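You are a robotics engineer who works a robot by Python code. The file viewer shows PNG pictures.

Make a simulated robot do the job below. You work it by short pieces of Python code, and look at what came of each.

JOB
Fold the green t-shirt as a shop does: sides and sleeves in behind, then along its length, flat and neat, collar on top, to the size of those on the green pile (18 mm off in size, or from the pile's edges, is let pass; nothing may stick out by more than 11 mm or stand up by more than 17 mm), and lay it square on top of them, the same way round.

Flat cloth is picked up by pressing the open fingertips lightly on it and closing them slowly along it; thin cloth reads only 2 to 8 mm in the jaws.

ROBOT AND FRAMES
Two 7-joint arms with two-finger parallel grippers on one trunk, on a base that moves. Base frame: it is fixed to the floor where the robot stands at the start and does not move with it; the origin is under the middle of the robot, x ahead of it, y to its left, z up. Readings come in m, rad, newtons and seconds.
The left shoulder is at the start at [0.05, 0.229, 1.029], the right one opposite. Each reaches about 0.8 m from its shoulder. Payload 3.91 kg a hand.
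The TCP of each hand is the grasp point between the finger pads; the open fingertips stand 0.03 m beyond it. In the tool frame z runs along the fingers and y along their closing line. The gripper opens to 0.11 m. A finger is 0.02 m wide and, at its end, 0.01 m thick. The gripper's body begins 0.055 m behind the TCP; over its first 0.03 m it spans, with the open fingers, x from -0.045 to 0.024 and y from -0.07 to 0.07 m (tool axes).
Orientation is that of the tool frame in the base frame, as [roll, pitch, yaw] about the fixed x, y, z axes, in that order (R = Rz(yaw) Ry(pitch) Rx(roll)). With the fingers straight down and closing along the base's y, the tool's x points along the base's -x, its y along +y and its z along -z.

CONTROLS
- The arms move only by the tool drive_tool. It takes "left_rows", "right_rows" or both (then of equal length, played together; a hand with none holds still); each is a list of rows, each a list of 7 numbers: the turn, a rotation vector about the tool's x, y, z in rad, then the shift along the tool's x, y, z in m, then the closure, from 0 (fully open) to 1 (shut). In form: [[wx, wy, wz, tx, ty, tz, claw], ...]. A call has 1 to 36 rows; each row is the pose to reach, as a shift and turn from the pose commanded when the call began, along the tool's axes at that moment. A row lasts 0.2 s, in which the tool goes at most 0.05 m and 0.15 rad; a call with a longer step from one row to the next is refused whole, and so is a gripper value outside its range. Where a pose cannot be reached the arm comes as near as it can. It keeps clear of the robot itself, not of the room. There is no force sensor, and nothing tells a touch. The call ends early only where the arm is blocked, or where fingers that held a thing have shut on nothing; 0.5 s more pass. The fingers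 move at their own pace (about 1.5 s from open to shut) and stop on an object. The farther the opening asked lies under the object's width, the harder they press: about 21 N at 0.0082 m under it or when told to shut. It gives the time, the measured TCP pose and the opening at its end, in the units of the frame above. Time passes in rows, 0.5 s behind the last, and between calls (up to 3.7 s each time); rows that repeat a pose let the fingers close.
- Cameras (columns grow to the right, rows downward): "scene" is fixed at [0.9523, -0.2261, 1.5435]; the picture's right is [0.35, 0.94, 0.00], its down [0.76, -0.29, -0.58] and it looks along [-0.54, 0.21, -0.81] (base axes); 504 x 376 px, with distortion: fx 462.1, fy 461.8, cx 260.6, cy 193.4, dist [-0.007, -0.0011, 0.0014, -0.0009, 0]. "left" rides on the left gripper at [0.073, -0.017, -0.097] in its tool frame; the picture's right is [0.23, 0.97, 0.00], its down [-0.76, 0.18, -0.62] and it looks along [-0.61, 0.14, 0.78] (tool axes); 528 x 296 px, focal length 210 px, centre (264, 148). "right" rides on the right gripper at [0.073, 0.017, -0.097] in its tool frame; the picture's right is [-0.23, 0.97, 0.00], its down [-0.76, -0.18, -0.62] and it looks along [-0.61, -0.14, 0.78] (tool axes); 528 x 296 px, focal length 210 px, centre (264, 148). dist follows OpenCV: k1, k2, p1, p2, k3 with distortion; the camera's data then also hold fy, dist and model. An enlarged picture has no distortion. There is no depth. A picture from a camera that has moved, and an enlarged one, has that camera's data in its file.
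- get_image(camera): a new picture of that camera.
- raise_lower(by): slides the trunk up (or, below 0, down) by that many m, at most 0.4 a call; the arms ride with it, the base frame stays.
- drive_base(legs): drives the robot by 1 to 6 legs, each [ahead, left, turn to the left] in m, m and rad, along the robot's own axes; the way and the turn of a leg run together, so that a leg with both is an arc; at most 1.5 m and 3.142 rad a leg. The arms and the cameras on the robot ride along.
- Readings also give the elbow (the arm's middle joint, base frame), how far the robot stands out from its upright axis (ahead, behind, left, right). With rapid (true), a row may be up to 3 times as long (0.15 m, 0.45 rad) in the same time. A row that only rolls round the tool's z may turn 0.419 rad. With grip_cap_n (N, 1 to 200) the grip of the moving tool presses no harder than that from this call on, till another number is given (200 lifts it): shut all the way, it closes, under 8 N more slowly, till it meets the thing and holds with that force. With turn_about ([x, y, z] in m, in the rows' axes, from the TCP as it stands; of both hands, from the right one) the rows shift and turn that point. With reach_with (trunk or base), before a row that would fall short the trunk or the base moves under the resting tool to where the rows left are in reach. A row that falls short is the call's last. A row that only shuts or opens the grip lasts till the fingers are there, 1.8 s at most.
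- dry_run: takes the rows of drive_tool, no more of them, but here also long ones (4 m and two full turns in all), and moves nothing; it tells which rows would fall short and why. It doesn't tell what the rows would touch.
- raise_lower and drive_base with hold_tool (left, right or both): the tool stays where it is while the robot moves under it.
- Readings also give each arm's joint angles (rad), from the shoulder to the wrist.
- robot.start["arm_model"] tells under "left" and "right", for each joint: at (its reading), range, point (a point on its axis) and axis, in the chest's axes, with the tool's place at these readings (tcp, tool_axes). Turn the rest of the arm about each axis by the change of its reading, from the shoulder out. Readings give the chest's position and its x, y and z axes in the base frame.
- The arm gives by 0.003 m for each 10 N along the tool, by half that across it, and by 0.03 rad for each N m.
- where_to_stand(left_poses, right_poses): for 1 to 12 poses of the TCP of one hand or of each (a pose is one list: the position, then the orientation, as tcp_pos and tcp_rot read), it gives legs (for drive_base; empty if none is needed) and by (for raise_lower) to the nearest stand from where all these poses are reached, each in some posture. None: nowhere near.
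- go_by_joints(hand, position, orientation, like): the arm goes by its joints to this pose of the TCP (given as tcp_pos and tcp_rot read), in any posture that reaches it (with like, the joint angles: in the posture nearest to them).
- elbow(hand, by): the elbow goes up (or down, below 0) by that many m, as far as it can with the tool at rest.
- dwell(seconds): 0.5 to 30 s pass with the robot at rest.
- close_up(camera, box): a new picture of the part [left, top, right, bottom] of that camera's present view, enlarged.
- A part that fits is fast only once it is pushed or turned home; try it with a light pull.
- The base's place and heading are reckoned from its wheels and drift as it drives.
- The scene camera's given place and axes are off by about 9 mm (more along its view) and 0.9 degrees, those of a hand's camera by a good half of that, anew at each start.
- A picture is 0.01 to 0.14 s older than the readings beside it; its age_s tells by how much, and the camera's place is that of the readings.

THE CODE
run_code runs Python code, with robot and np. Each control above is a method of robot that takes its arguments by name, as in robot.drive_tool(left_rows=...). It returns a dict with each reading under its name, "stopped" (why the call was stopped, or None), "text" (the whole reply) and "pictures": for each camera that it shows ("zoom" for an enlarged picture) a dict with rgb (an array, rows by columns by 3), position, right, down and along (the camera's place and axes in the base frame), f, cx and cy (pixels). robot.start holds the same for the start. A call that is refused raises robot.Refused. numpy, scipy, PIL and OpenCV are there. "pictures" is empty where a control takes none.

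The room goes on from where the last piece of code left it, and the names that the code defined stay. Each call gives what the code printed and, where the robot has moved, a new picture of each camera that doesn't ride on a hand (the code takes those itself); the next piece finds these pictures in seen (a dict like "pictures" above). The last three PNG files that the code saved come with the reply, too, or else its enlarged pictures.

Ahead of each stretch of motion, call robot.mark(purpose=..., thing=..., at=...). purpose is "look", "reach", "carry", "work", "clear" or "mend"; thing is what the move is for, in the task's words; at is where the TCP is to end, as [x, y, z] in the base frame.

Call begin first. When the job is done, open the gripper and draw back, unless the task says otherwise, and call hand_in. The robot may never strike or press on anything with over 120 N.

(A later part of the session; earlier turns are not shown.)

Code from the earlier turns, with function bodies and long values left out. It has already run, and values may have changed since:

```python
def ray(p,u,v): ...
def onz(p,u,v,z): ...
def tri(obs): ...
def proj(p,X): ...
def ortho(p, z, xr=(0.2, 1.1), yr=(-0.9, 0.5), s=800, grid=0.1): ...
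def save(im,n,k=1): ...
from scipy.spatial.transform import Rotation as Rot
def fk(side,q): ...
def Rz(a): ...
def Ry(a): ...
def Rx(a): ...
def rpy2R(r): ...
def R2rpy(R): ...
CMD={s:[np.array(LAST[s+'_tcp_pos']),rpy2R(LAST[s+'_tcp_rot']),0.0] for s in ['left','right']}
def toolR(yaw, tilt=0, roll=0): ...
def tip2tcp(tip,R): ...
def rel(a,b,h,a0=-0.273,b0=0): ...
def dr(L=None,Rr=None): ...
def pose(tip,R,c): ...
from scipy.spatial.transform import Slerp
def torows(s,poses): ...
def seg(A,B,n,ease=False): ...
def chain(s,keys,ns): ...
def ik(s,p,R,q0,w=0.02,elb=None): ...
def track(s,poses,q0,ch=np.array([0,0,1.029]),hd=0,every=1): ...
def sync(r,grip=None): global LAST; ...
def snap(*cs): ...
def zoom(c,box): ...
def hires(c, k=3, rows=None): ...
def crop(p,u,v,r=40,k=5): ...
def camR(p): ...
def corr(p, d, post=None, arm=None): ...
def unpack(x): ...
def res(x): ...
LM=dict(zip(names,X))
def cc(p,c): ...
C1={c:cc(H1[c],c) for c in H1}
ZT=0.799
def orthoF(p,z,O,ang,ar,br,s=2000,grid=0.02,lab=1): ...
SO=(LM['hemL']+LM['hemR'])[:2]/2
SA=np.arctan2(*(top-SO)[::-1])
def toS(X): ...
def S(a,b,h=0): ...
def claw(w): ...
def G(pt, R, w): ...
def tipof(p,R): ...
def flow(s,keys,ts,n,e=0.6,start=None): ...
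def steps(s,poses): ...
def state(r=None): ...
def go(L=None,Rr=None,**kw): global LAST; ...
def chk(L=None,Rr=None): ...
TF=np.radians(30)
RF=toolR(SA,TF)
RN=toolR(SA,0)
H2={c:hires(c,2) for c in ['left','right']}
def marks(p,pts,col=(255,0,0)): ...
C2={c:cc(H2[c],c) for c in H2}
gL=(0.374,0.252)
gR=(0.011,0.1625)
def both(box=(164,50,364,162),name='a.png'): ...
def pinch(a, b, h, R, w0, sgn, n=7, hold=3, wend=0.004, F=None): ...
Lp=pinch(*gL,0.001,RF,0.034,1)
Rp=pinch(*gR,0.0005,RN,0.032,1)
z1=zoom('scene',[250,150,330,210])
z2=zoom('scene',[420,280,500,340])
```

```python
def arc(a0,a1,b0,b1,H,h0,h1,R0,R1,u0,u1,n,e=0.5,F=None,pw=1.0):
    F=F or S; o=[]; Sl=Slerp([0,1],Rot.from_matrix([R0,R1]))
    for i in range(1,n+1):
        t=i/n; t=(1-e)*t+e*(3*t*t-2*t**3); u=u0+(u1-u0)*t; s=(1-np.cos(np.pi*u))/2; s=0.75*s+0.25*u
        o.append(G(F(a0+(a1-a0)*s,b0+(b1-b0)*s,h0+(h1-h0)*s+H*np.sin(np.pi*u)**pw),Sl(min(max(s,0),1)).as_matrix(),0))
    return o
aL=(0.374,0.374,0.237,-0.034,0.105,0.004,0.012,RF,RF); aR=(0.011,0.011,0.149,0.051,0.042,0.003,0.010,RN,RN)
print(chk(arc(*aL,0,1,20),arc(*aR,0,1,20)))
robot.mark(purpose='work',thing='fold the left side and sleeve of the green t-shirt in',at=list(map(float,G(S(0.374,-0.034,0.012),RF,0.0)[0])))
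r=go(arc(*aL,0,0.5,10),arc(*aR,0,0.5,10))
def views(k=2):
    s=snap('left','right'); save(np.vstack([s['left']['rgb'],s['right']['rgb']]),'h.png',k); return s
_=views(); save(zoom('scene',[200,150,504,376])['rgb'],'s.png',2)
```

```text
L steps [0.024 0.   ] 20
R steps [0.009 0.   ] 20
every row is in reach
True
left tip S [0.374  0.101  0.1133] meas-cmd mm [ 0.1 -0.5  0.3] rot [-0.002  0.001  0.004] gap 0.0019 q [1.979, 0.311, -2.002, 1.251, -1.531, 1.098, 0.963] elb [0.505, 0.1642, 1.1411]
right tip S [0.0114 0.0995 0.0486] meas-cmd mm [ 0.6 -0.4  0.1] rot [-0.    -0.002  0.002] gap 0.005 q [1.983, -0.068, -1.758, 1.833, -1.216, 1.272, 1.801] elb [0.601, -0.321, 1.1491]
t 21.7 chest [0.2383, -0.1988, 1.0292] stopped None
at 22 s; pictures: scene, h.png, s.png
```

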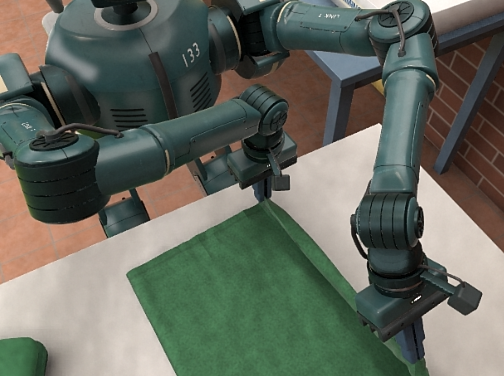

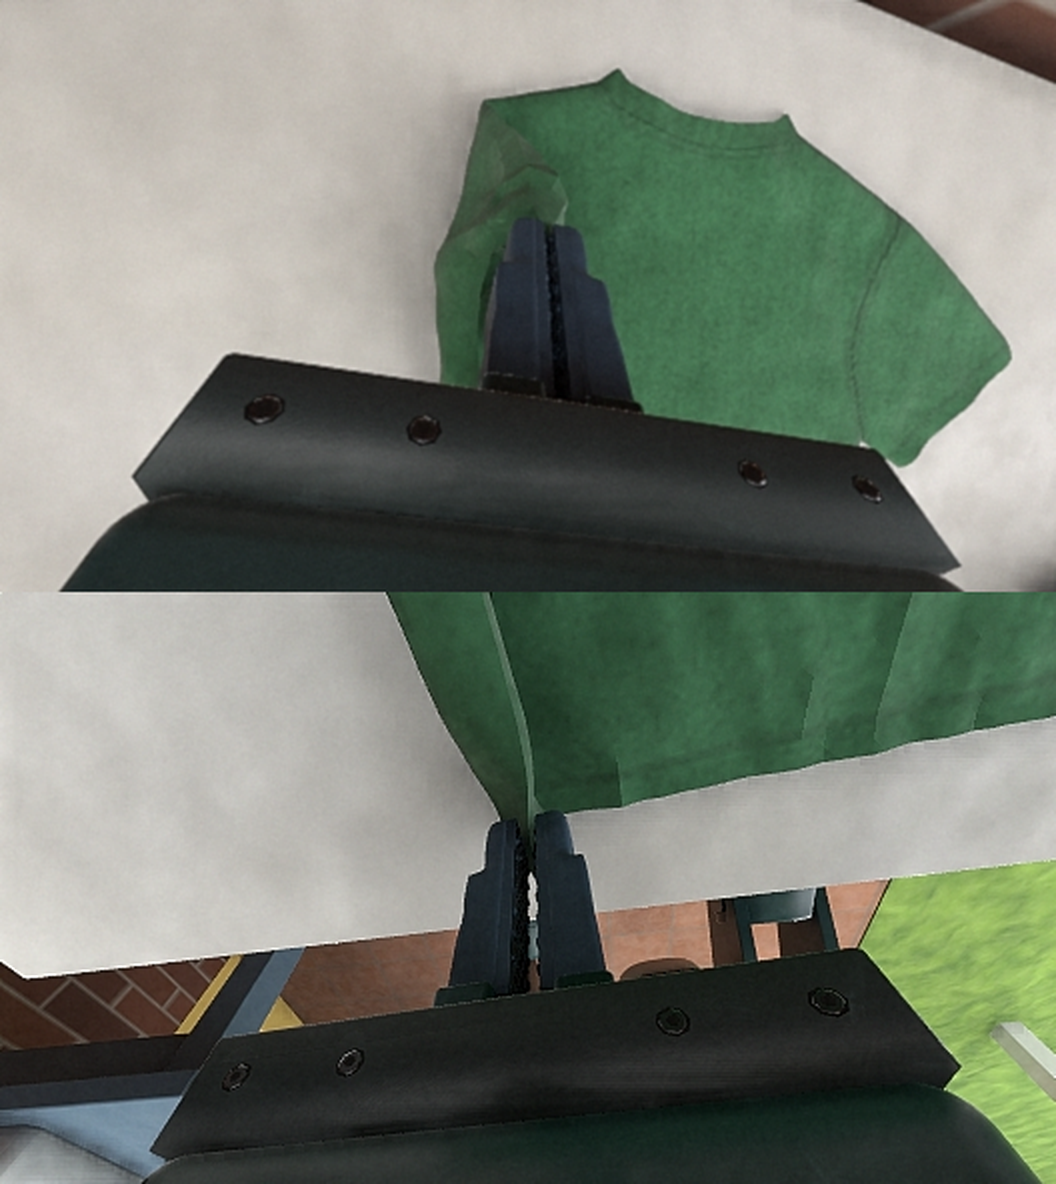

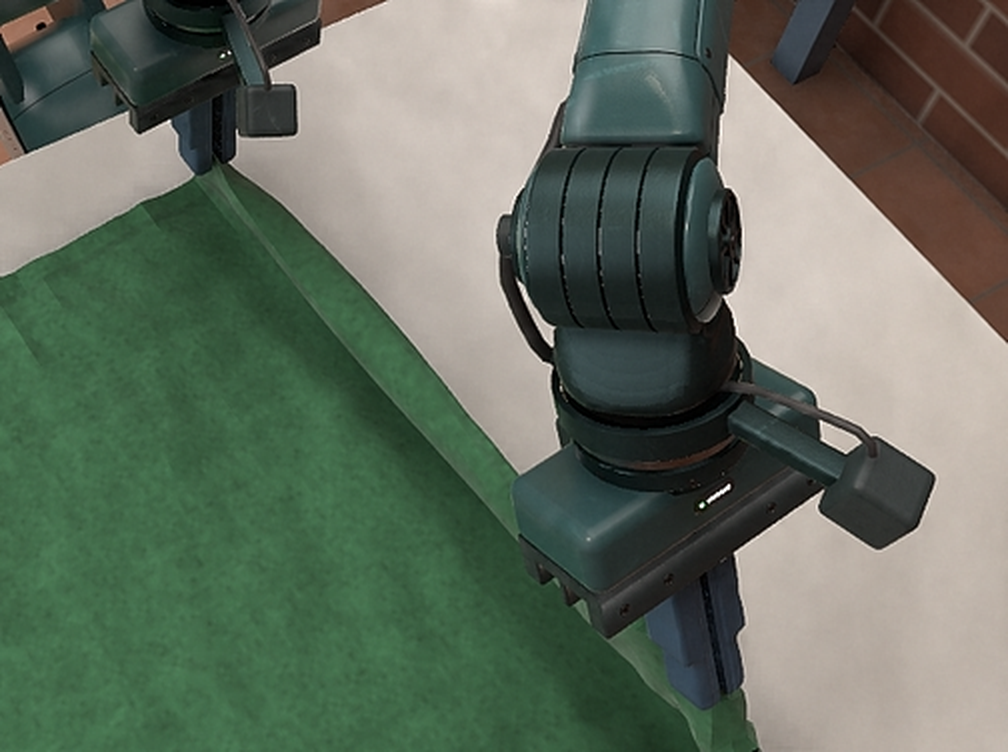

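```python
r=go(arc(*aL,0.5,1,11),arc(*aR,0.5,1,11))
s=views(); H3=hires('scene',2)
save(np.hstack([orthoF(cc(H3,'scene'),ZT+0.007,SO,SA,(-0.05,0.53),(-0.22,0.16),s=1400),orthoF(cc(hires('left',2),'left'),ZT+0.007,SO,SA,(-0.05,0.53),(-0.22,0.16),s=1400)]),'s.png')
```

```text
left tip S [ 0.3734 -0.0346  0.0126] meas-cmd mm [-0.5 -0.6  0.6] rot [-0.003  0.001  0.003] gap 0.0019 q [1.765, -0.089, -2.058, 0.935, -1.583, 1.018, 1.117] elb [0.5511, 0.0478, 1.079]
right tip S [0.011  0.0512 0.0104] meas-cmd mm [0.1 0.2 0.4] rot [ 0.001 -0.002  0.003] gap 0.005 q [1.943, 0.054, -1.855, 2.0, -1.325, 1.19, 1.836] elb [0.6161, -0.3579, 1.1359]
t 24.7 chest [0.2381, -0.1987, 1.0287] stopped None
at 25 s; pictures: scene, h.png, s.png
```

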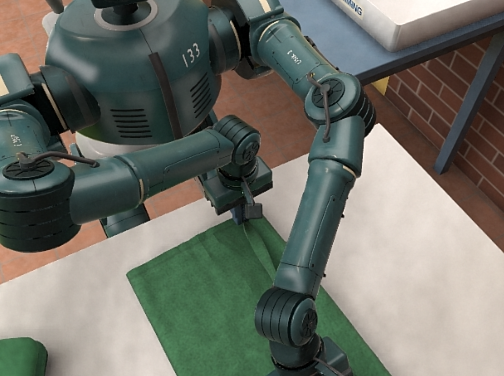

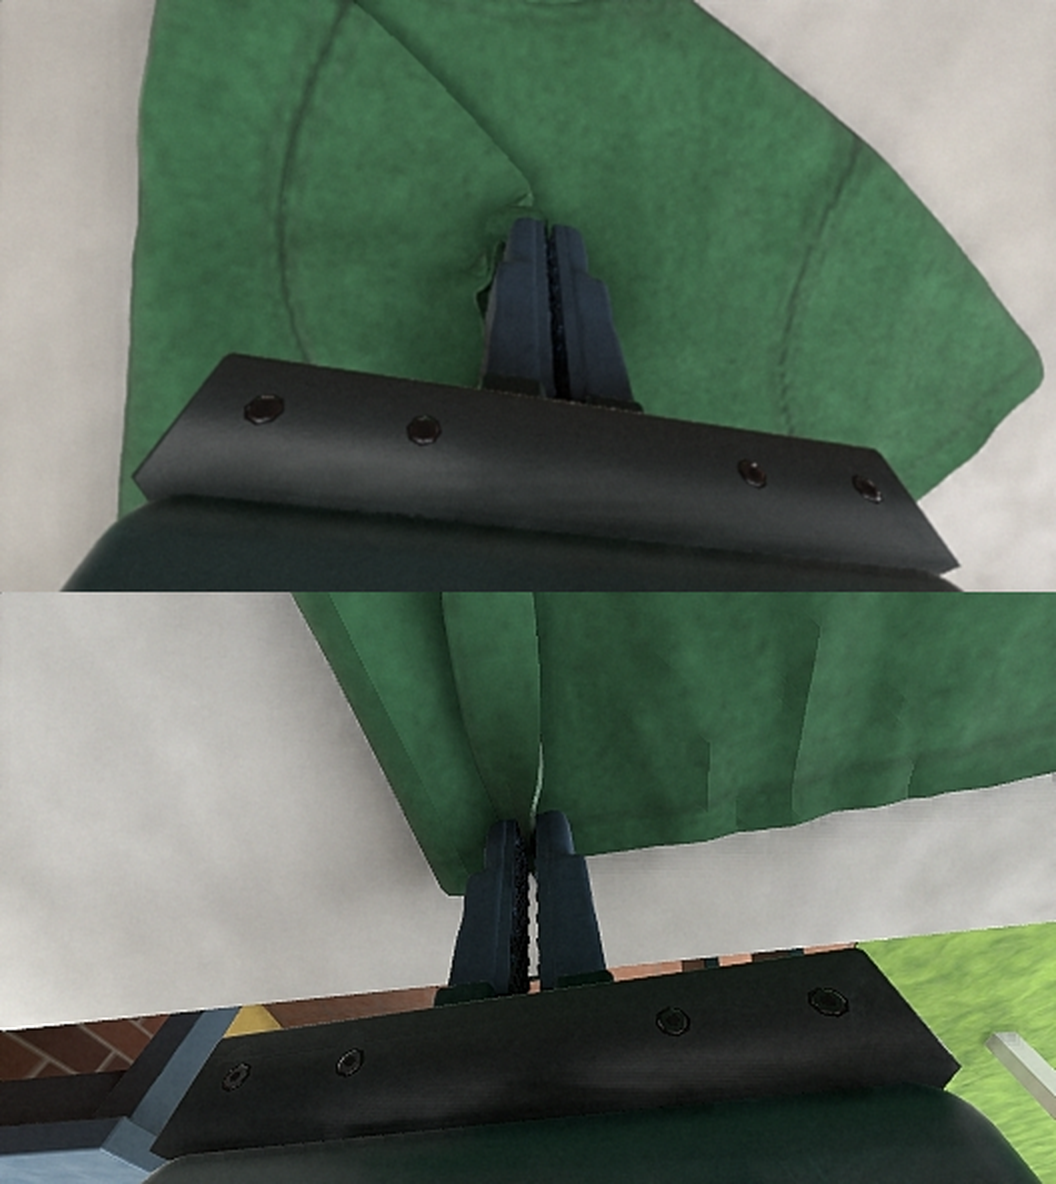

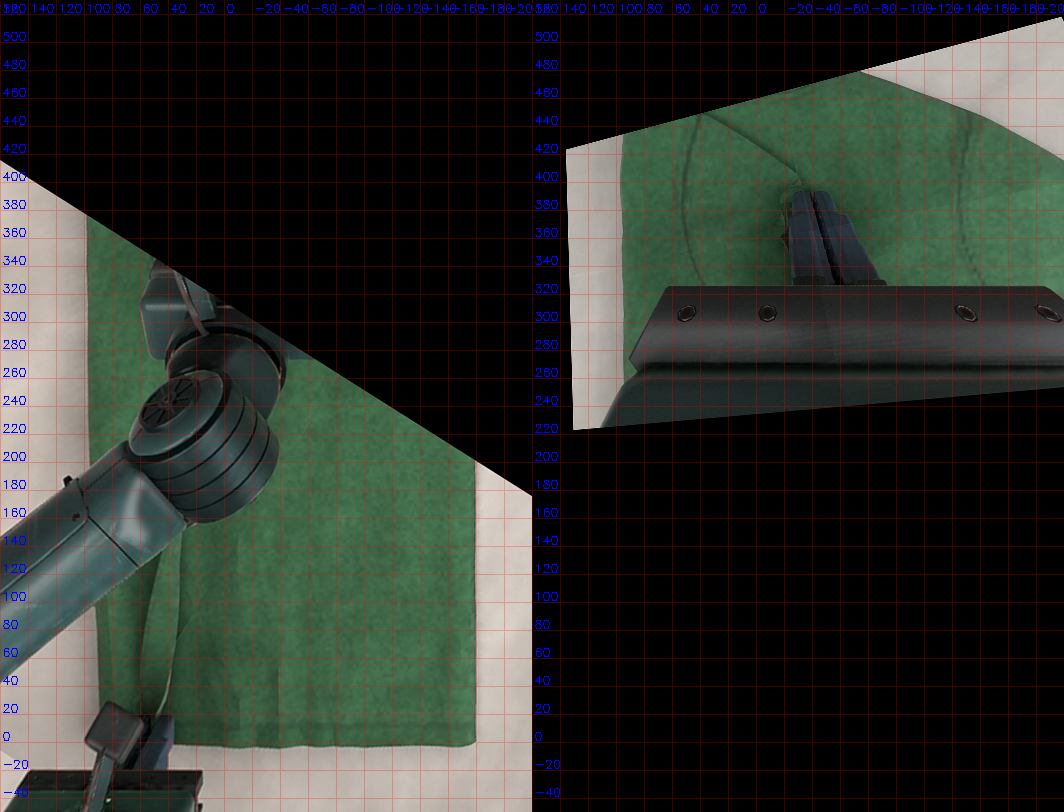

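```python
def unpinch(a,b,h0,h1,R,w1,sgn,n=4,F=None,w0=0.004):
    F=F or S
    return [G(F(a,b-sgn*(w1*i/n-w0)/2,h0+(h1-h0)*i/n),R,w1*i/n) for i in range(1,n+1)]
robot.mark(purpose='clear',thing='let go of the folded left side of the green t-shirt',at=list(map(float,G(S(0.374,-0.05,0.014),RF,0.0)[0])))
r=go(unpinch(0.374,-0.034,0.012,0.014,RF,0.036,1),unpinch(0.011,0.051,0.010,0.012,RN,0.036,1))
both(box=(134,0,394,170)); save(zoom('scene',[190,170,330,290])['rgb'],'s.png',2)
```

```text
left tip S [ 0.3738 -0.0502  0.0147] meas-cmd mm [-0.1 -0.2  0.7] rot [0.    0.002 0.005] gap 0.036 q [1.751, -0.141, -2.047, 0.867, -1.573, 1.037, 1.1] elb [0.5521, 0.0319, 1.0741]
right tip S [0.0108 0.0347 0.0121] meas-cmd mm [-0.  -0.4  0.1] rot [ 0.002 -0.004  0.001] gap 0.0365 q [1.953, 0.106, -1.862, 2.053, -1.332, 1.187, 1.834] elb [0.6181, -0.3739, 1.1391]
t 26.1 chest [0.2382, -0.1986, 1.0287] stopped None
at 27 s; pictures: scene, a.png, s.png
```

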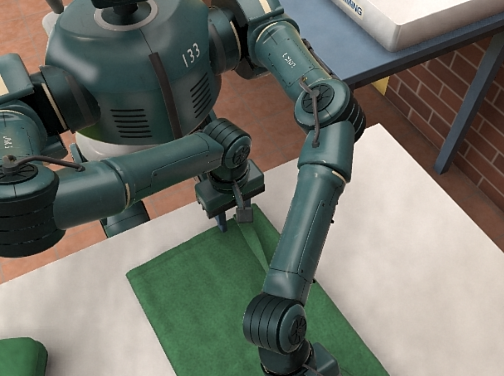

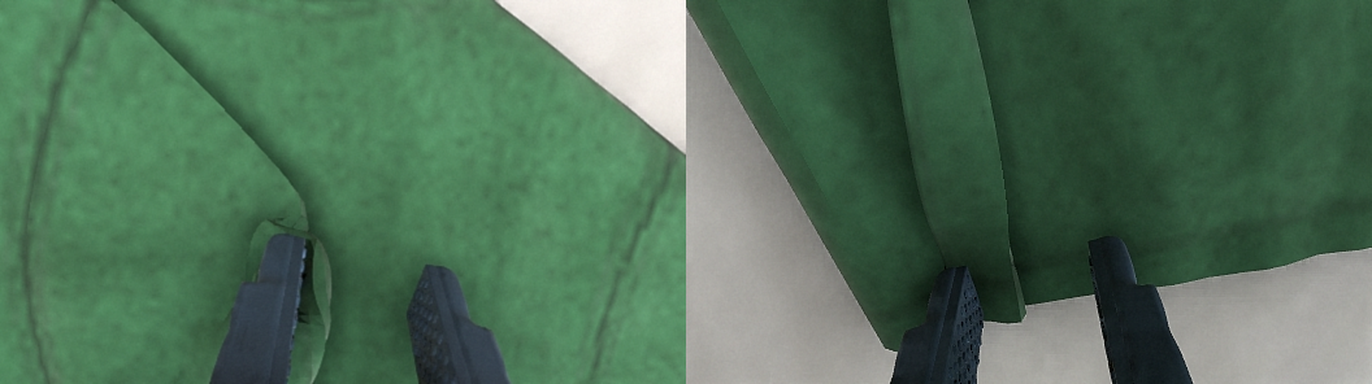

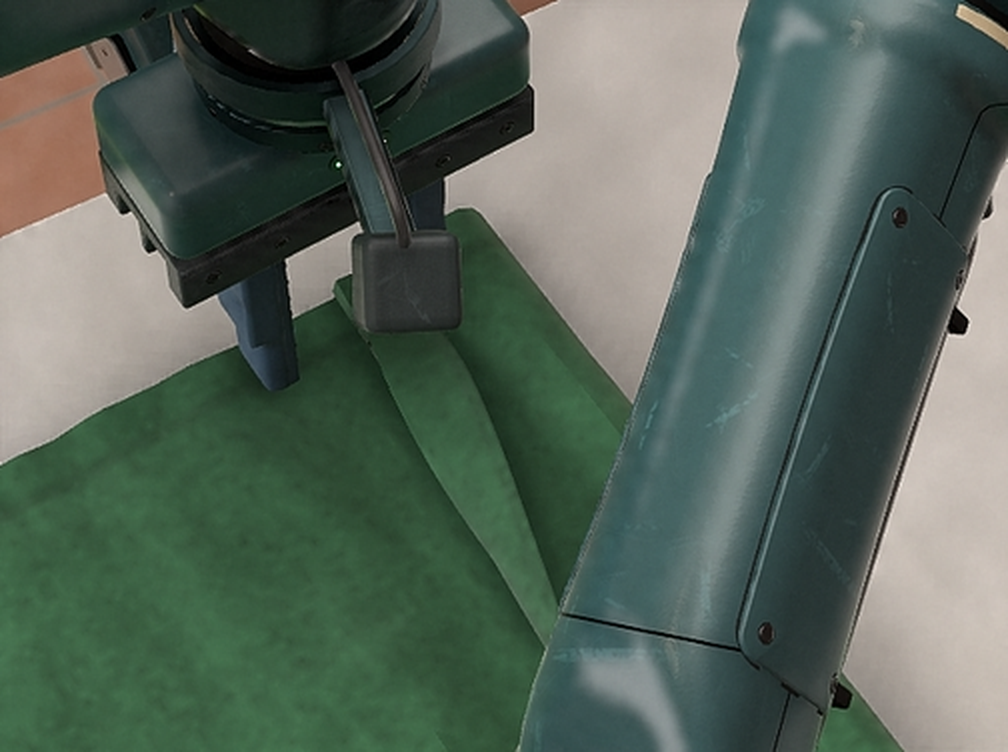

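```python
Lp=flow('left',[G(S(0.374,-0.066,0.012),RF,0.036),G(S(0.374,-0.084,0.014),RF,0.036),G(S(0.372,-0.098,0.035),RF,0.036),G(S(0.37,-0.10,0.08),RF,0.036)],[0.28,0.56,0.8,1],12,e=0.3)
Rp=flow('right',[G(S(0.011,0.018,0.009),RN,0.036),G(S(0.011,-0.003,0.010),RN,0.036),G(S(0.011,-0.02,0.03),RN,0.036),G(S(0.011,-0.03,0.075),RN,0.036)],[0.28,0.56,0.8,1],12,e=0.3)
print([toS(tipof(p,R)).round(3) for p,R,c in Rp])
robot.mark(purpose='work',thing='stroke out the rim of the folded left side of the green t-shirt',at=list(map(float,Lp[-1][0])))
if chk(Lp,Rp): r=go(Lp,Rp)
s=views(); save(zoom('scene',[190,170,330,290])['rgb'],'s.png',2)
```

```text
[array([0.011, 0.031, 0.011]), array([0.011, 0.027, 0.01 ]), array([0.011, 0.022, 0.01 ]), array([0.011, 0.016, 0.009]), array([0.011, 0.009, 0.008]), array([0.011, 0.002, 0.009]), array([ 0.011, -0.006,  0.011]), array([ 0.011, -0.013,  0.017]), array([ 0.011, -0.019,  0.027]), array([ 0.011, -0.023,  0.042]), array([ 0.011, -0.027,  0.059]), array([ 0.011, -0.03 ,  0.075])]
L steps [0.017 0.   ] 12
R steps [0.018 0.   ] 12
every row is in reach
left tip S [ 0.3695 -0.1005  0.0805] meas-cmd mm [-0.2 -0.6  0.6] rot [-0.     0.004  0.005] gap 0.036 q [1.796, -0.321, -1.955, 0.593, -1.496, 1.182, 0.963] elb [0.544, -0.0251, 1.085]
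right tip S [ 0.0111 -0.0302  0.0747] meas-cmd mm [ 0.3 -0.2 -0.3] rot [ 0.001 -0.004  0.001] gap 0.0365 q [2.073, 0.37, -1.775, 2.199, -1.192, 1.299, 1.721] elb [0.6038, -0.458, 1.1681]
t 29.4 chest [0.2383, -0.1986, 1.0286] stopped None
at 29 s; pictures: scene, h.png, s.png
```

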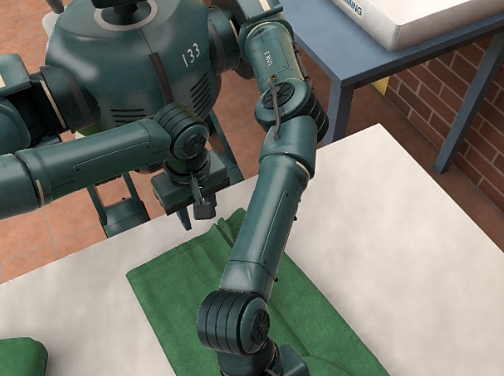

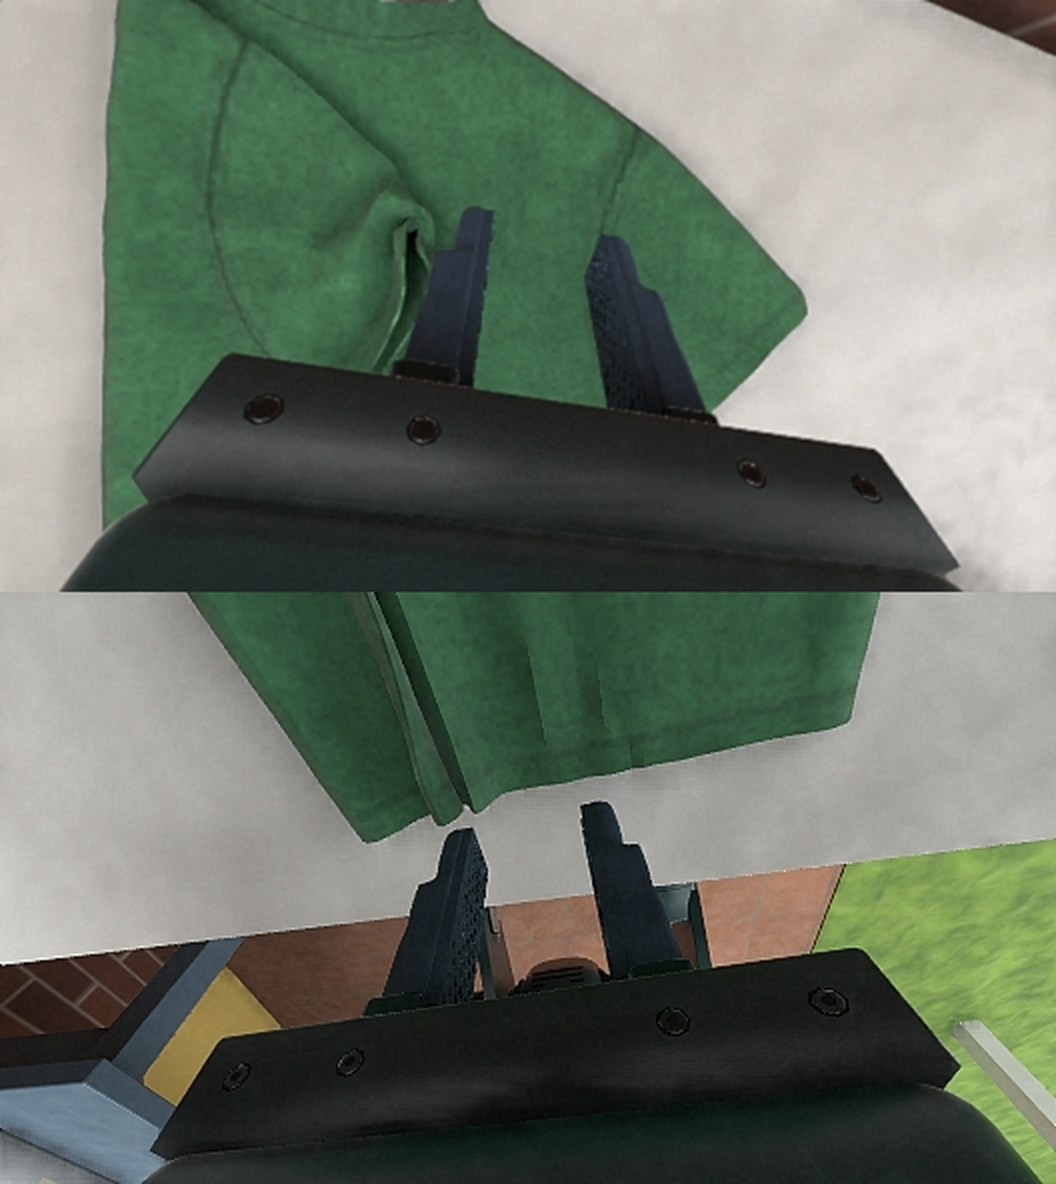

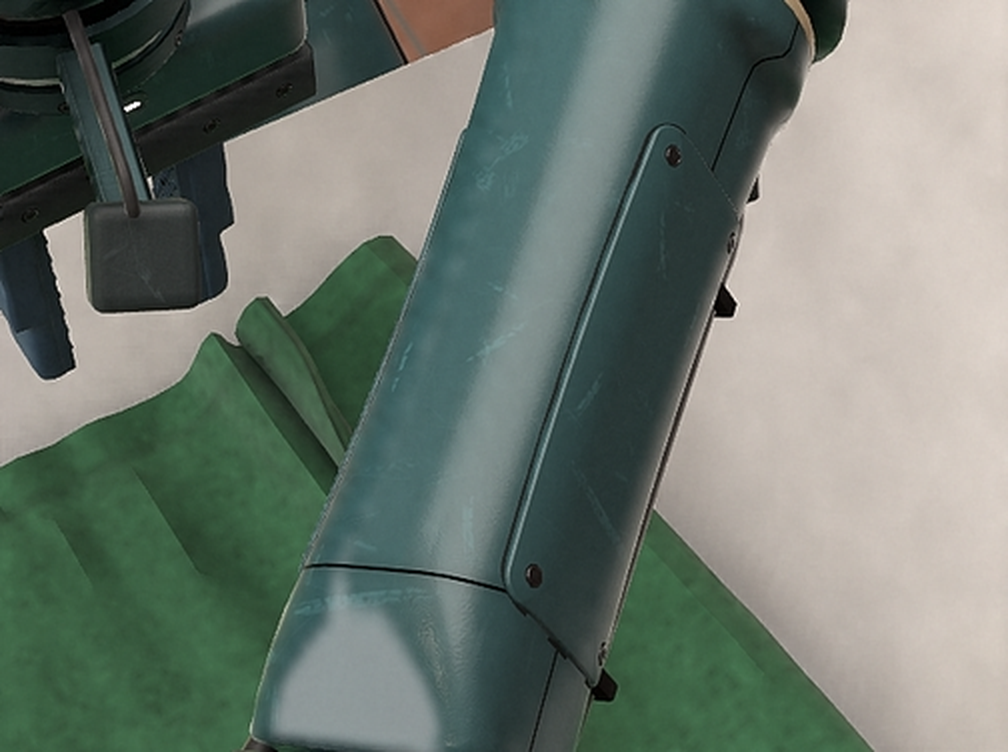

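```python
H4={c:hires(c,3) for c in ['left','right','scene']}; C4={c:cc(H4[c],c) for c in H4}
save(np.hstack([zoom('right',[160,40,280,130])['rgb'],zoom('left',[150,70,260,190])['rgb']]),'a.png',1.4)
save(np.hstack([orthoF(C4[c],ZT+0.007,SO,SA,(-0.05,0.53),(-0.22,0.14),s=1400) for c in ['scene','right','left']]),'s.png')
```

```text
at 29 s; pictures: a.png, s.png
```

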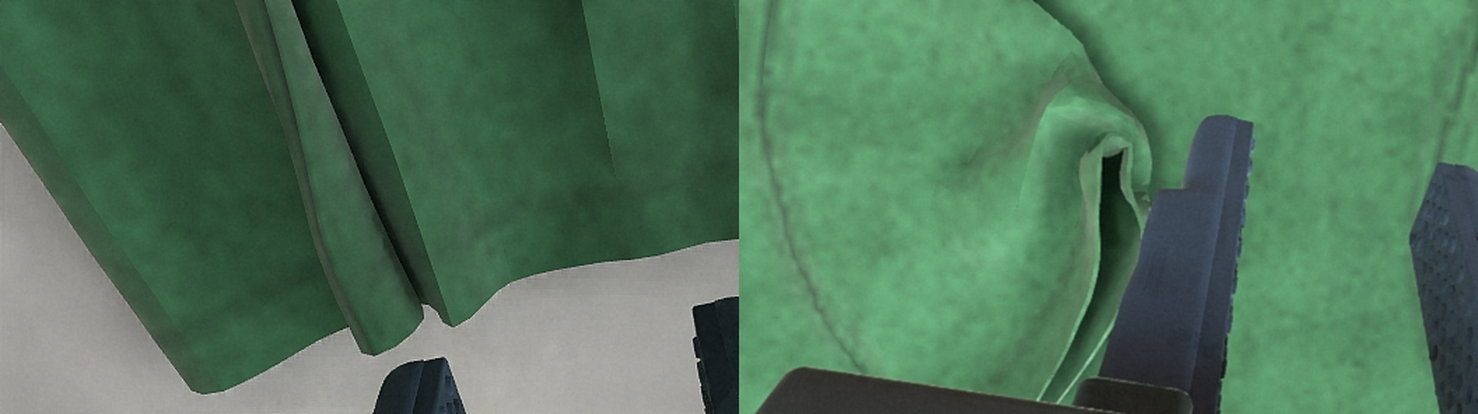

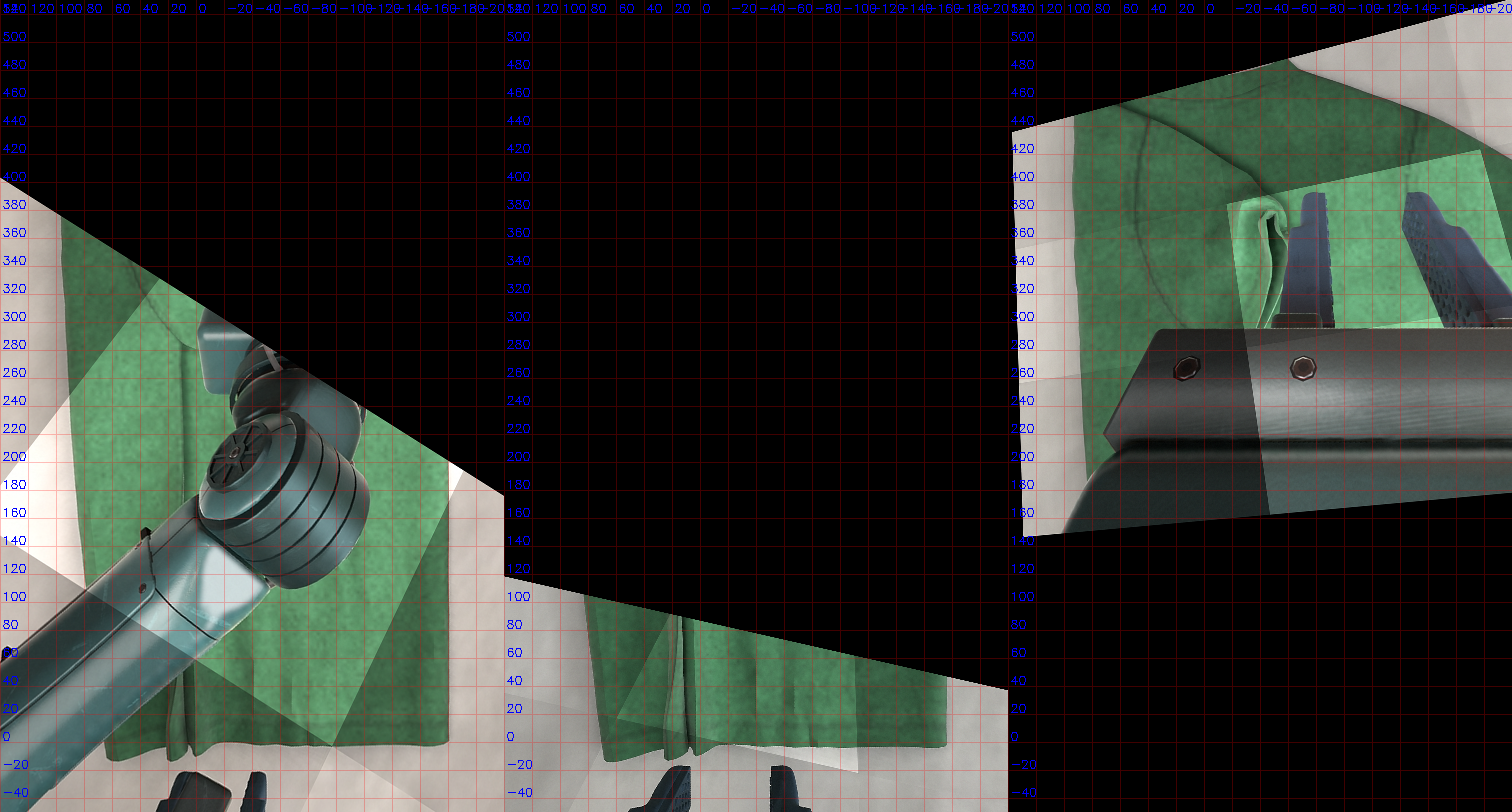

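```python
def sp(a,bo,bi,ho,hi,tilt,sgn,yaw=0,F=None,ang=None):
    F=F or S; ang=SA if ang is None else ang
    w=abs(bo-bi); rho=min(np.arctan((hi-ho)/(w+0.008)),0.14)
    return G(F(a,(bo+bi)/2,ho+(w/2+0.008)*np.sin(rho)),toolR(ang+yaw,tilt,-sgn*rho),w)
L0=sp(0.368,-0.004,-0.007,0.005,0.010,TF,1); R0=sp(0.03,0.052,0.049,0.004,0.0085,0,1)
up=lambda P_,dz:(P_[0]+np.array([0,0,dz]),P_[1],P_[2])
Lp=flow('left',[up(L0,0.04),L0],[0.6,1],10,e=0.8); Rp=flow('right',[up(R0,0.04),R0],[0.6,1],10,e=0.8)
Lp=[(p,R,L0[2] if i>3 else c) for i,(p,R,c) in enumerate(Lp)]; Rp=[(p,R,R0[2] if i>3 else c) for i,(p,R,c) in enumerate(Rp)]
robot.mark(purpose='mend',thing='flatten the curled cuff and hem rim of the green t-shirt',at=list(map(float,L0[0])))
if chk(Lp,Rp): r=go(Lp,Rp)
both(box=(134,0,394,170))
```

```text
L steps [0.024 0.034] 10
R steps [0.021 0.034] 10
every row is in reach
left tip S [ 0.3679 -0.006   0.0072] meas-cmd mm [-0.1 -0.6  0.8] rot [-0.001 -0.002  0.003] gap 0.0019 q [1.78, 0.099, -2.046, 1.155, -1.634, 0.881, 1.213] elb [0.542, 0.105, 1.0849]
right tip S [0.0304 0.0508 0.007 ] meas-cmd mm [0.3 0.2 1.7] rot [0.003 0.001 0.004] gap 0.0024 q [1.957, -0.044, -1.897, 1.852, -1.239, 1.288, 1.747] elb [0.608, -0.3291, 1.14]
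t 32.3 chest [0.238, -0.1987, 1.0295] stopped None
at 32 s; pictures: scene, a.png
```

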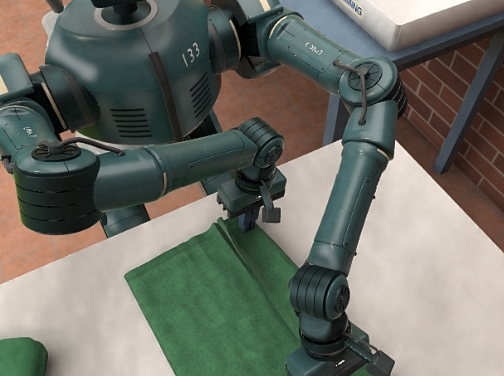

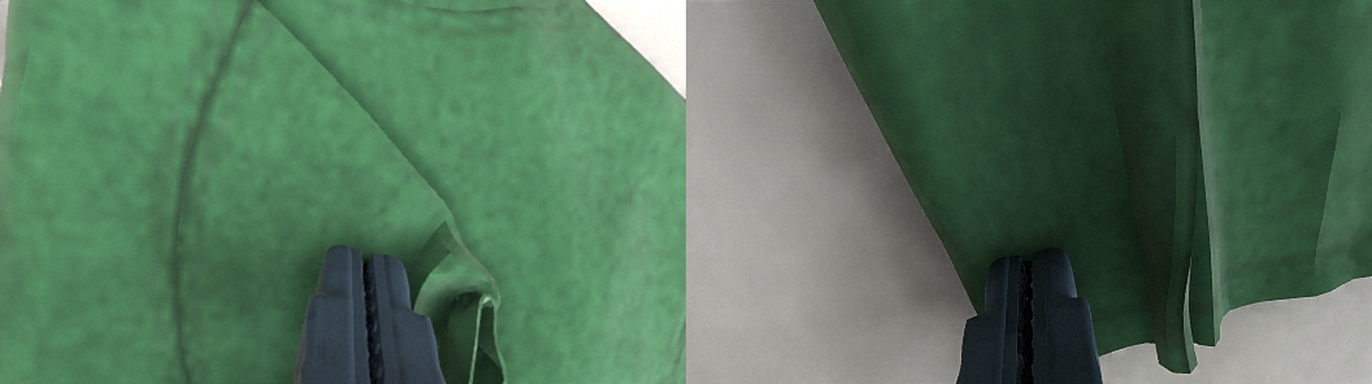

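```python
Lp=[sp(0.368,-0.004,bi,0.003,0.0095,TF,1) for bi in np.r_[-0.007,np.linspace(-0.007,-0.084,12)[1:],-0.084]]
bo=np.r_[np.linspace(0.052,0.076,6)[1:],[0.076]*8]; bi=np.r_[[0.049]*4,np.linspace(0.049,-0.008,9)[1:],-0.008]
Rp=[sp(0.03,o_,i_,0.0035,0.0085,0,1) for o_,i_ in zip(bo,bi)]
if chk(Lp,Rp): r=go(Lp,Rp)
both(box=(104,0,424,190)); save(zoom('scene',[170,170,330,290])['rgb'],'s.png',2)
```

```text
L steps [0.004 0.018] 13
R steps [0.004 0.022] 13
every row is in reach
left tip S [ 0.3676 -0.0433  0.0082] meas-cmd mm [-0.7  0.4  1.6] rot [ 0.007 -0.005  0.003] gap 0.0797 q [1.758, -0.056, -2.04, 0.998, -1.618, 0.967, 1.187] elb [0.5511, 0.0581, 1.0771]
right tip S [0.0303 0.0348 0.0076] meas-cmd mm [0.2 0.6 1.4] rot [0.007 0.001 0.002] gap 0.0838 q [1.958, 0.075, -1.901, 1.965, -1.293, 1.21, 1.759] elb [0.616, -0.3639, 1.141]
t 35.2 chest [0.2379, -0.1986, 1.0295] stopped None
at 35 s; pictures: scene, a.png, s.png
```

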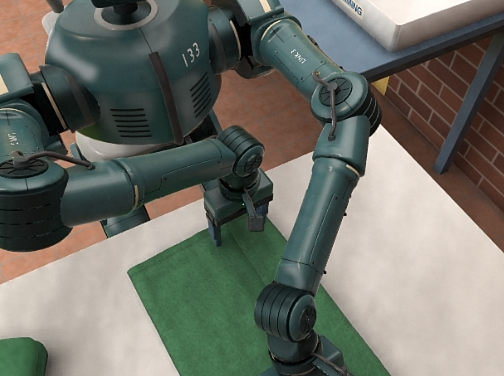

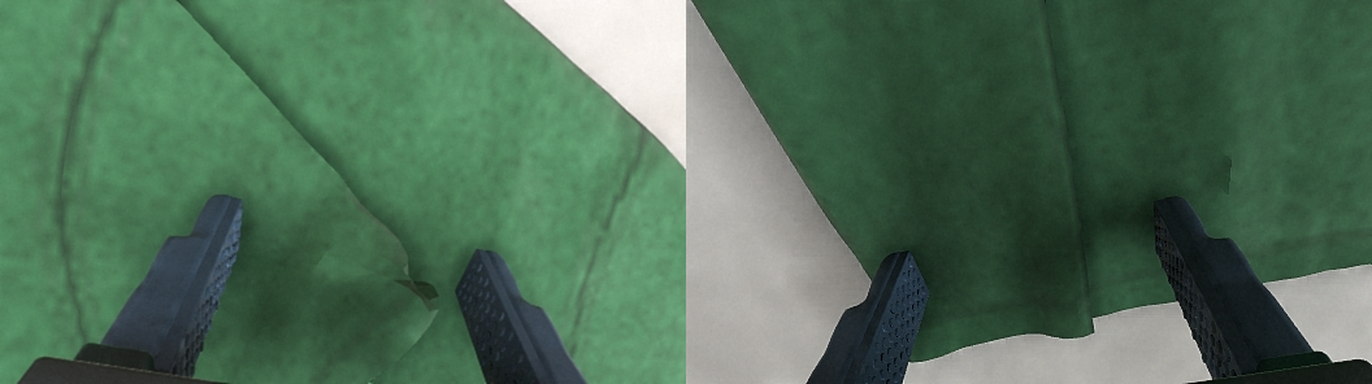

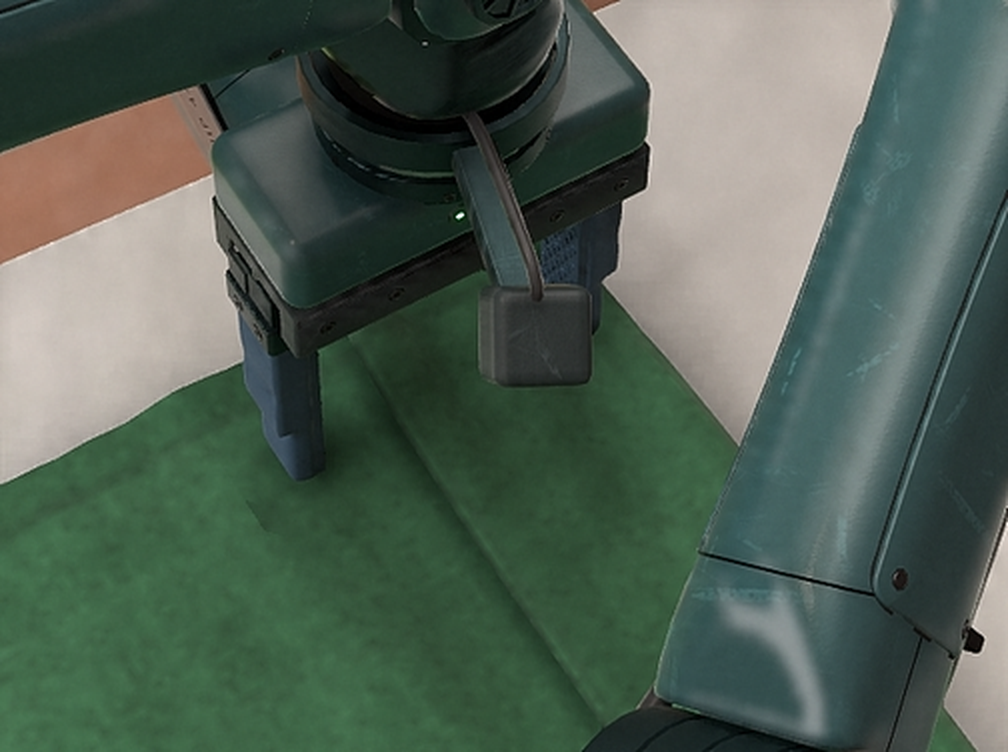

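```python
cl,cr=CMD['left'],CMD['right']
Lp=flow('left',[up(cl,0.035),G(S(0.30,0.0,0.12),toolR(SA,0.4),0.06),G(S(0.10,-0.02,0.13),toolR(SA,0.1),0.04),G(S(0.012,-0.158,0.07),RN,0.03)],[0.12,0.38,0.7,1],22,e=0.5)
Rp=flow('right',[up(cr,0.035),G(S(0.05,-0.14,0.12),toolR(SA,0.05),0.06),G(S(0.23,-0.27,0.13),toolR(SA,0.35),0.04),G(S(0.362,-0.25,0.07),RF,0.03)],[0.12,0.42,0.75,1],22,e=0.5)
print([toS(tipof(p,R)).round(3) for p,R,c in Lp[:6]]);print([toS(tipof(p,R)).round(3) for p,R,c in Rp[:6]])
robot.mark(purpose='reach',thing='right sleeve tip and right hem corner of the green t-shirt',at=list(map(float,G(S(0.37,-0.25,0),RF,0.03)[0])))
if chk(Lp,Rp): r=go(Lp,Rp)
H5={c:hires(c,2) for c in ['left','right','scene']}; C5={c:cc(H5[c],c) for c in H5}
save(np.hstack([orthoF(C5[c],ZT+0.004,SO,SA,(-0.05,0.53),(-0.32,0.14),s=1400) for c in ['scene','right']]),'s.png')
save(orthoF(C5['left'],ZT+0.004,SO,SA,(-0.1,0.13),(-0.32,0.14),s=2000),'a.png')
```

```text
[array([ 0.369, -0.045,  0.014]), array([ 0.369, -0.045,  0.023]), array([ 0.369, -0.045,  0.033]), array([ 0.367, -0.043,  0.046]), array([ 0.363, -0.037,  0.061]), array([ 0.354, -0.029,  0.077])]
[array([0.03 , 0.036, 0.014]), array([0.03 , 0.038, 0.023]), array([0.03 , 0.037, 0.033]), array([0.03 , 0.031, 0.045]), array([0.029, 0.015, 0.059]), array([ 0.028, -0.009,  0.073])]
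L steps [0.037 0.059] 22
R steps [0.043 0.056] 22
every row is in reach
left tip S [ 0.0116 -0.1588  0.07  ] meas-cmd mm [-0.3 -0.9  0. ] rot [0.001 0.003 0.001] gap 0.0314 q [2.059, -0.265, -1.754, 1.566, -1.073, 1.29, 1.721] elb [0.5201, -0.0139, 1.1641]
right tip S [ 0.363  -0.2498  0.07  ] meas-cmd mm [1.  0.3 0.1] rot [0.001 0.004 0.001] gap 0.0295 q [1.855, 0.716, -1.902, 1.419, -1.686, 1.063, 0.757] elb [0.5991, -0.5559, 1.0919]
t 40.0 chest [0.2382, -0.1986, 1.029] stopped None
at 40 s; pictures: scene, s.png, a.png
```

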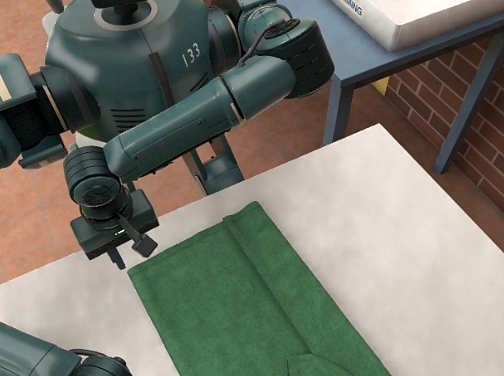

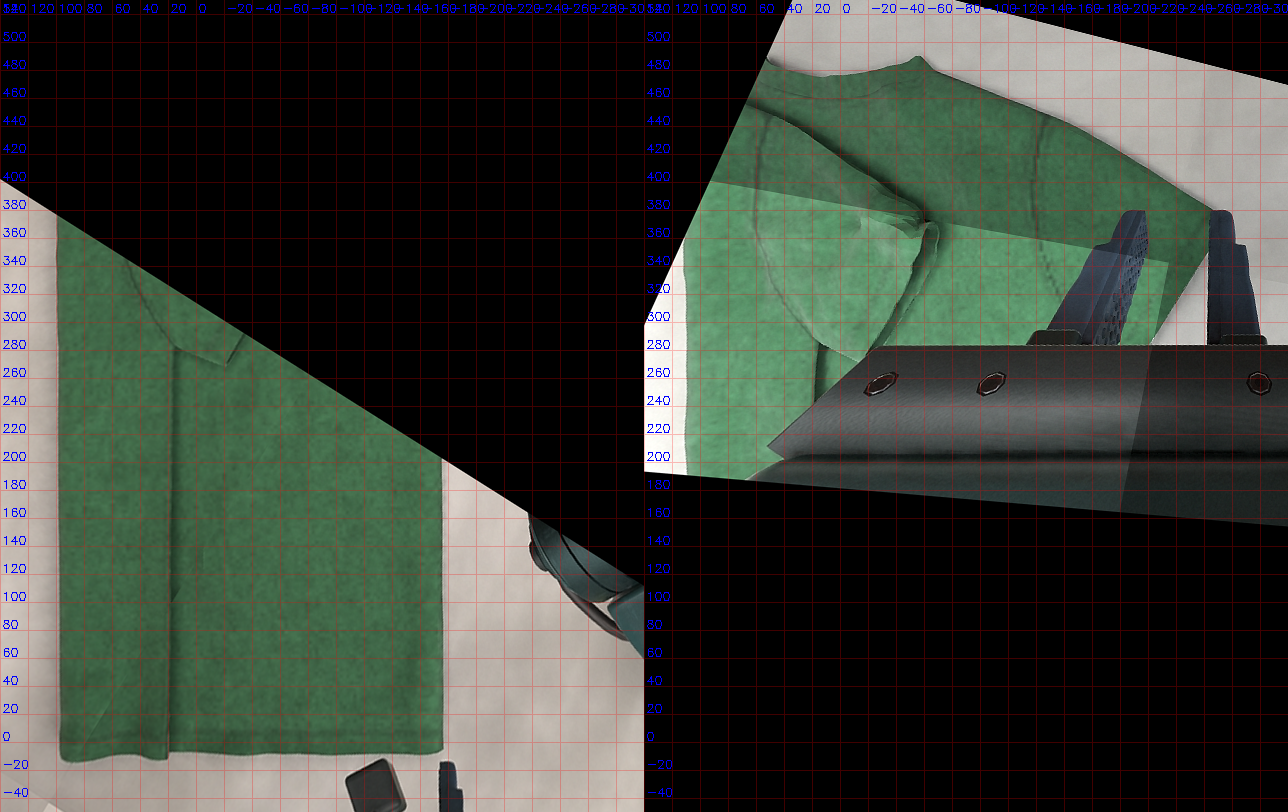

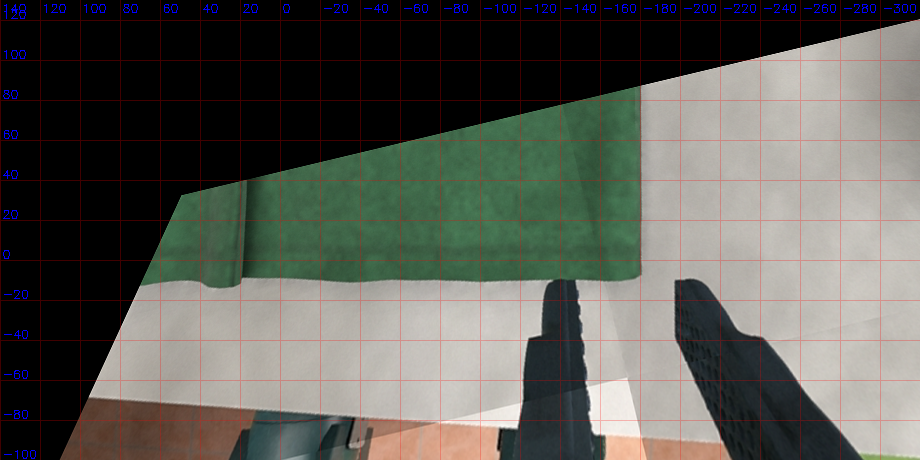

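```python
gR=(0.366,-0.252); gL=(0.006,-0.1585)
Rp=flow('right',[G(S(*gR,0.0005),RF,0.034)],[1],8,e=1); Lp=flow('left',[G(S(*gL,0.0005),RN,0.032)],[1],8,e=1)
r=go(Lp,Rp)
both()
```

```text
left tip S [ 0.0064 -0.1586  0.0034] meas-cmd mm [ 0.4 -0.1  2.9] rot [0.001 0.002 0.001] gap 0.0317 q [1.969, -0.316, -1.874, 1.599, -1.166, 1.161, 1.777] elb [0.5301, -0.027, 1.1349]
right tip S [ 0.3661 -0.2521  0.0012] meas-cmd mm [ 0.2 -0.1  0.8] rot [-0.001  0.003  0.002] gap 0.0324 q [1.749, 0.7, -1.965, 1.401, -1.765, 0.929, 0.812] elb [0.6072, -0.5509, 1.0649]
t 41.8 chest [0.2379, -0.1985, 1.0291] stopped None
at 42 s; pictures: scene, a.png
```

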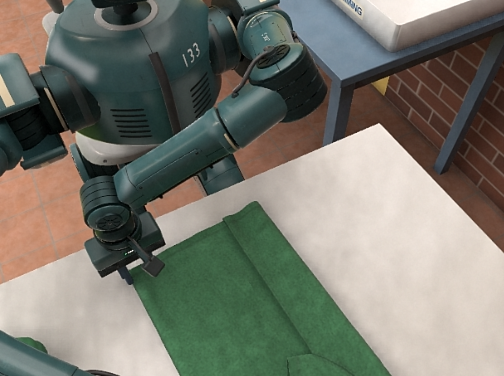

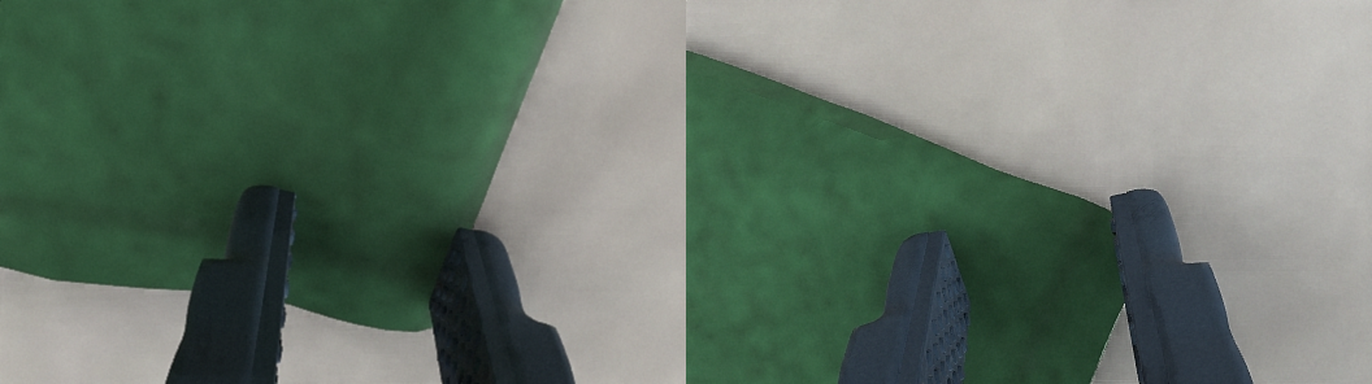

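```python
Lp=[CMD['left']]+pinch(*gL,0.0007,RN,0.032,-1,hold=2); Rp=[G(S(*gR,-0.002),RF,0.034)]+pinch(*gR,-0.002,RF,0.034,-1,hold=2)
r=go(Lp,Rp)
both()
```

```text
left tip S [ 0.0058 -0.1464  0.0037] meas-cmd mm [ 0.  -1.8  3. ] rot [-0.004  0.001  0.002] gap 0.005 q [1.979, -0.278, -1.88, 1.655, -1.176, 1.141, 1.791] elb [0.53, -0.015, 1.1391]
right tip S [ 0.3664 -0.2371  0.0006] meas-cmd mm [ 0.3 -0.2  2.6] rot [ 0.006 -0.001 -0.005] gap 0.0024 q [1.744, 0.674, -1.96, 1.408, -1.785, 0.934, 0.86] elb [0.61, -0.543, 1.0651]
t 49.0 chest [0.2379, -0.1988, 1.0287] stopped None
at 49 s; pictures: scene, a.png
```

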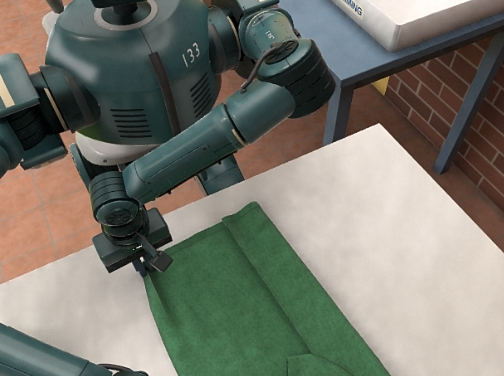

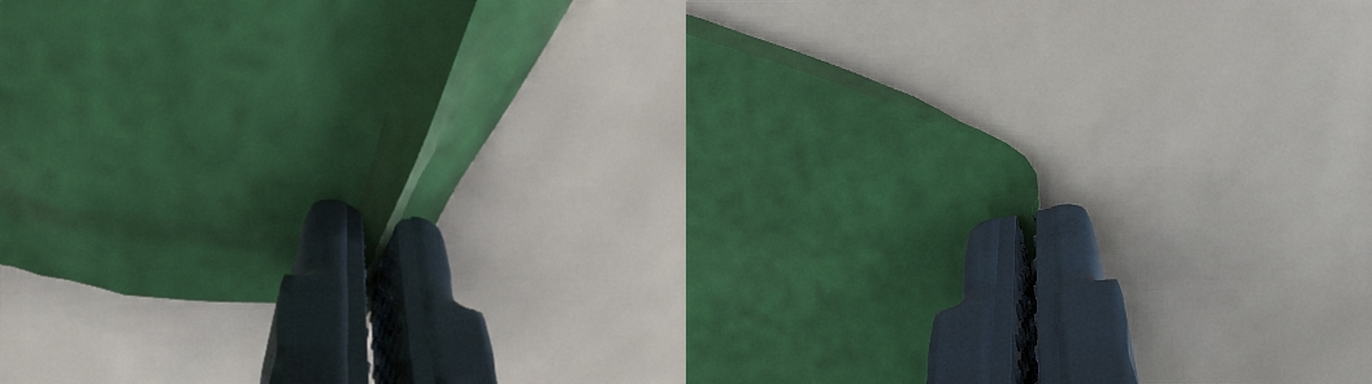

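```python
aR=(0.366,0.366,-0.237,0.040,0.108,0.001,0.014,RF,RF); aL=(0.006,0.007,-0.145,-0.060,0.038,0.003,0.011,RN,RN)
robot.mark(purpose='work',thing='fold the right side and sleeve of the green t-shirt in',at=list(map(float,G(S(0.366,0.04,0.014),RF,0.0)[0])))
if chk(arc(*aL,0,1,20),arc(*aR,0,1,20)): r=go(arc(*aL,0,0.5,10),arc(*aR,0,0.5,10))
s=views()
```

```text
L steps [0.008 0.   ] 20
R steps [0.025 0.   ] 20
every row is in reach
left tip S [ 0.0073 -0.103   0.0451] meas-cmd mm [ 0.8 -0.4  0.1] rot [0.001 0.002 0.002] gap 0.005 q [2.061, -0.117, -1.817, 1.808, -1.134, 1.19, 1.784] elb [0.522, 0.032, 1.1681]
right tip S [ 0.3664 -0.0988  0.1153] meas-cmd mm [ 0.6 -0.4 -0.2] rot [0.005 0.003 0.003] gap 0.0024 q [1.906, 0.356, -1.852, 1.286, -1.644, 1.185, 0.963] elb [0.624, -0.45, 1.1209]
t 51.6 chest [0.2383, -0.1989, 1.0281] stopped None
at 52 s; pictures: scene, h.png
```

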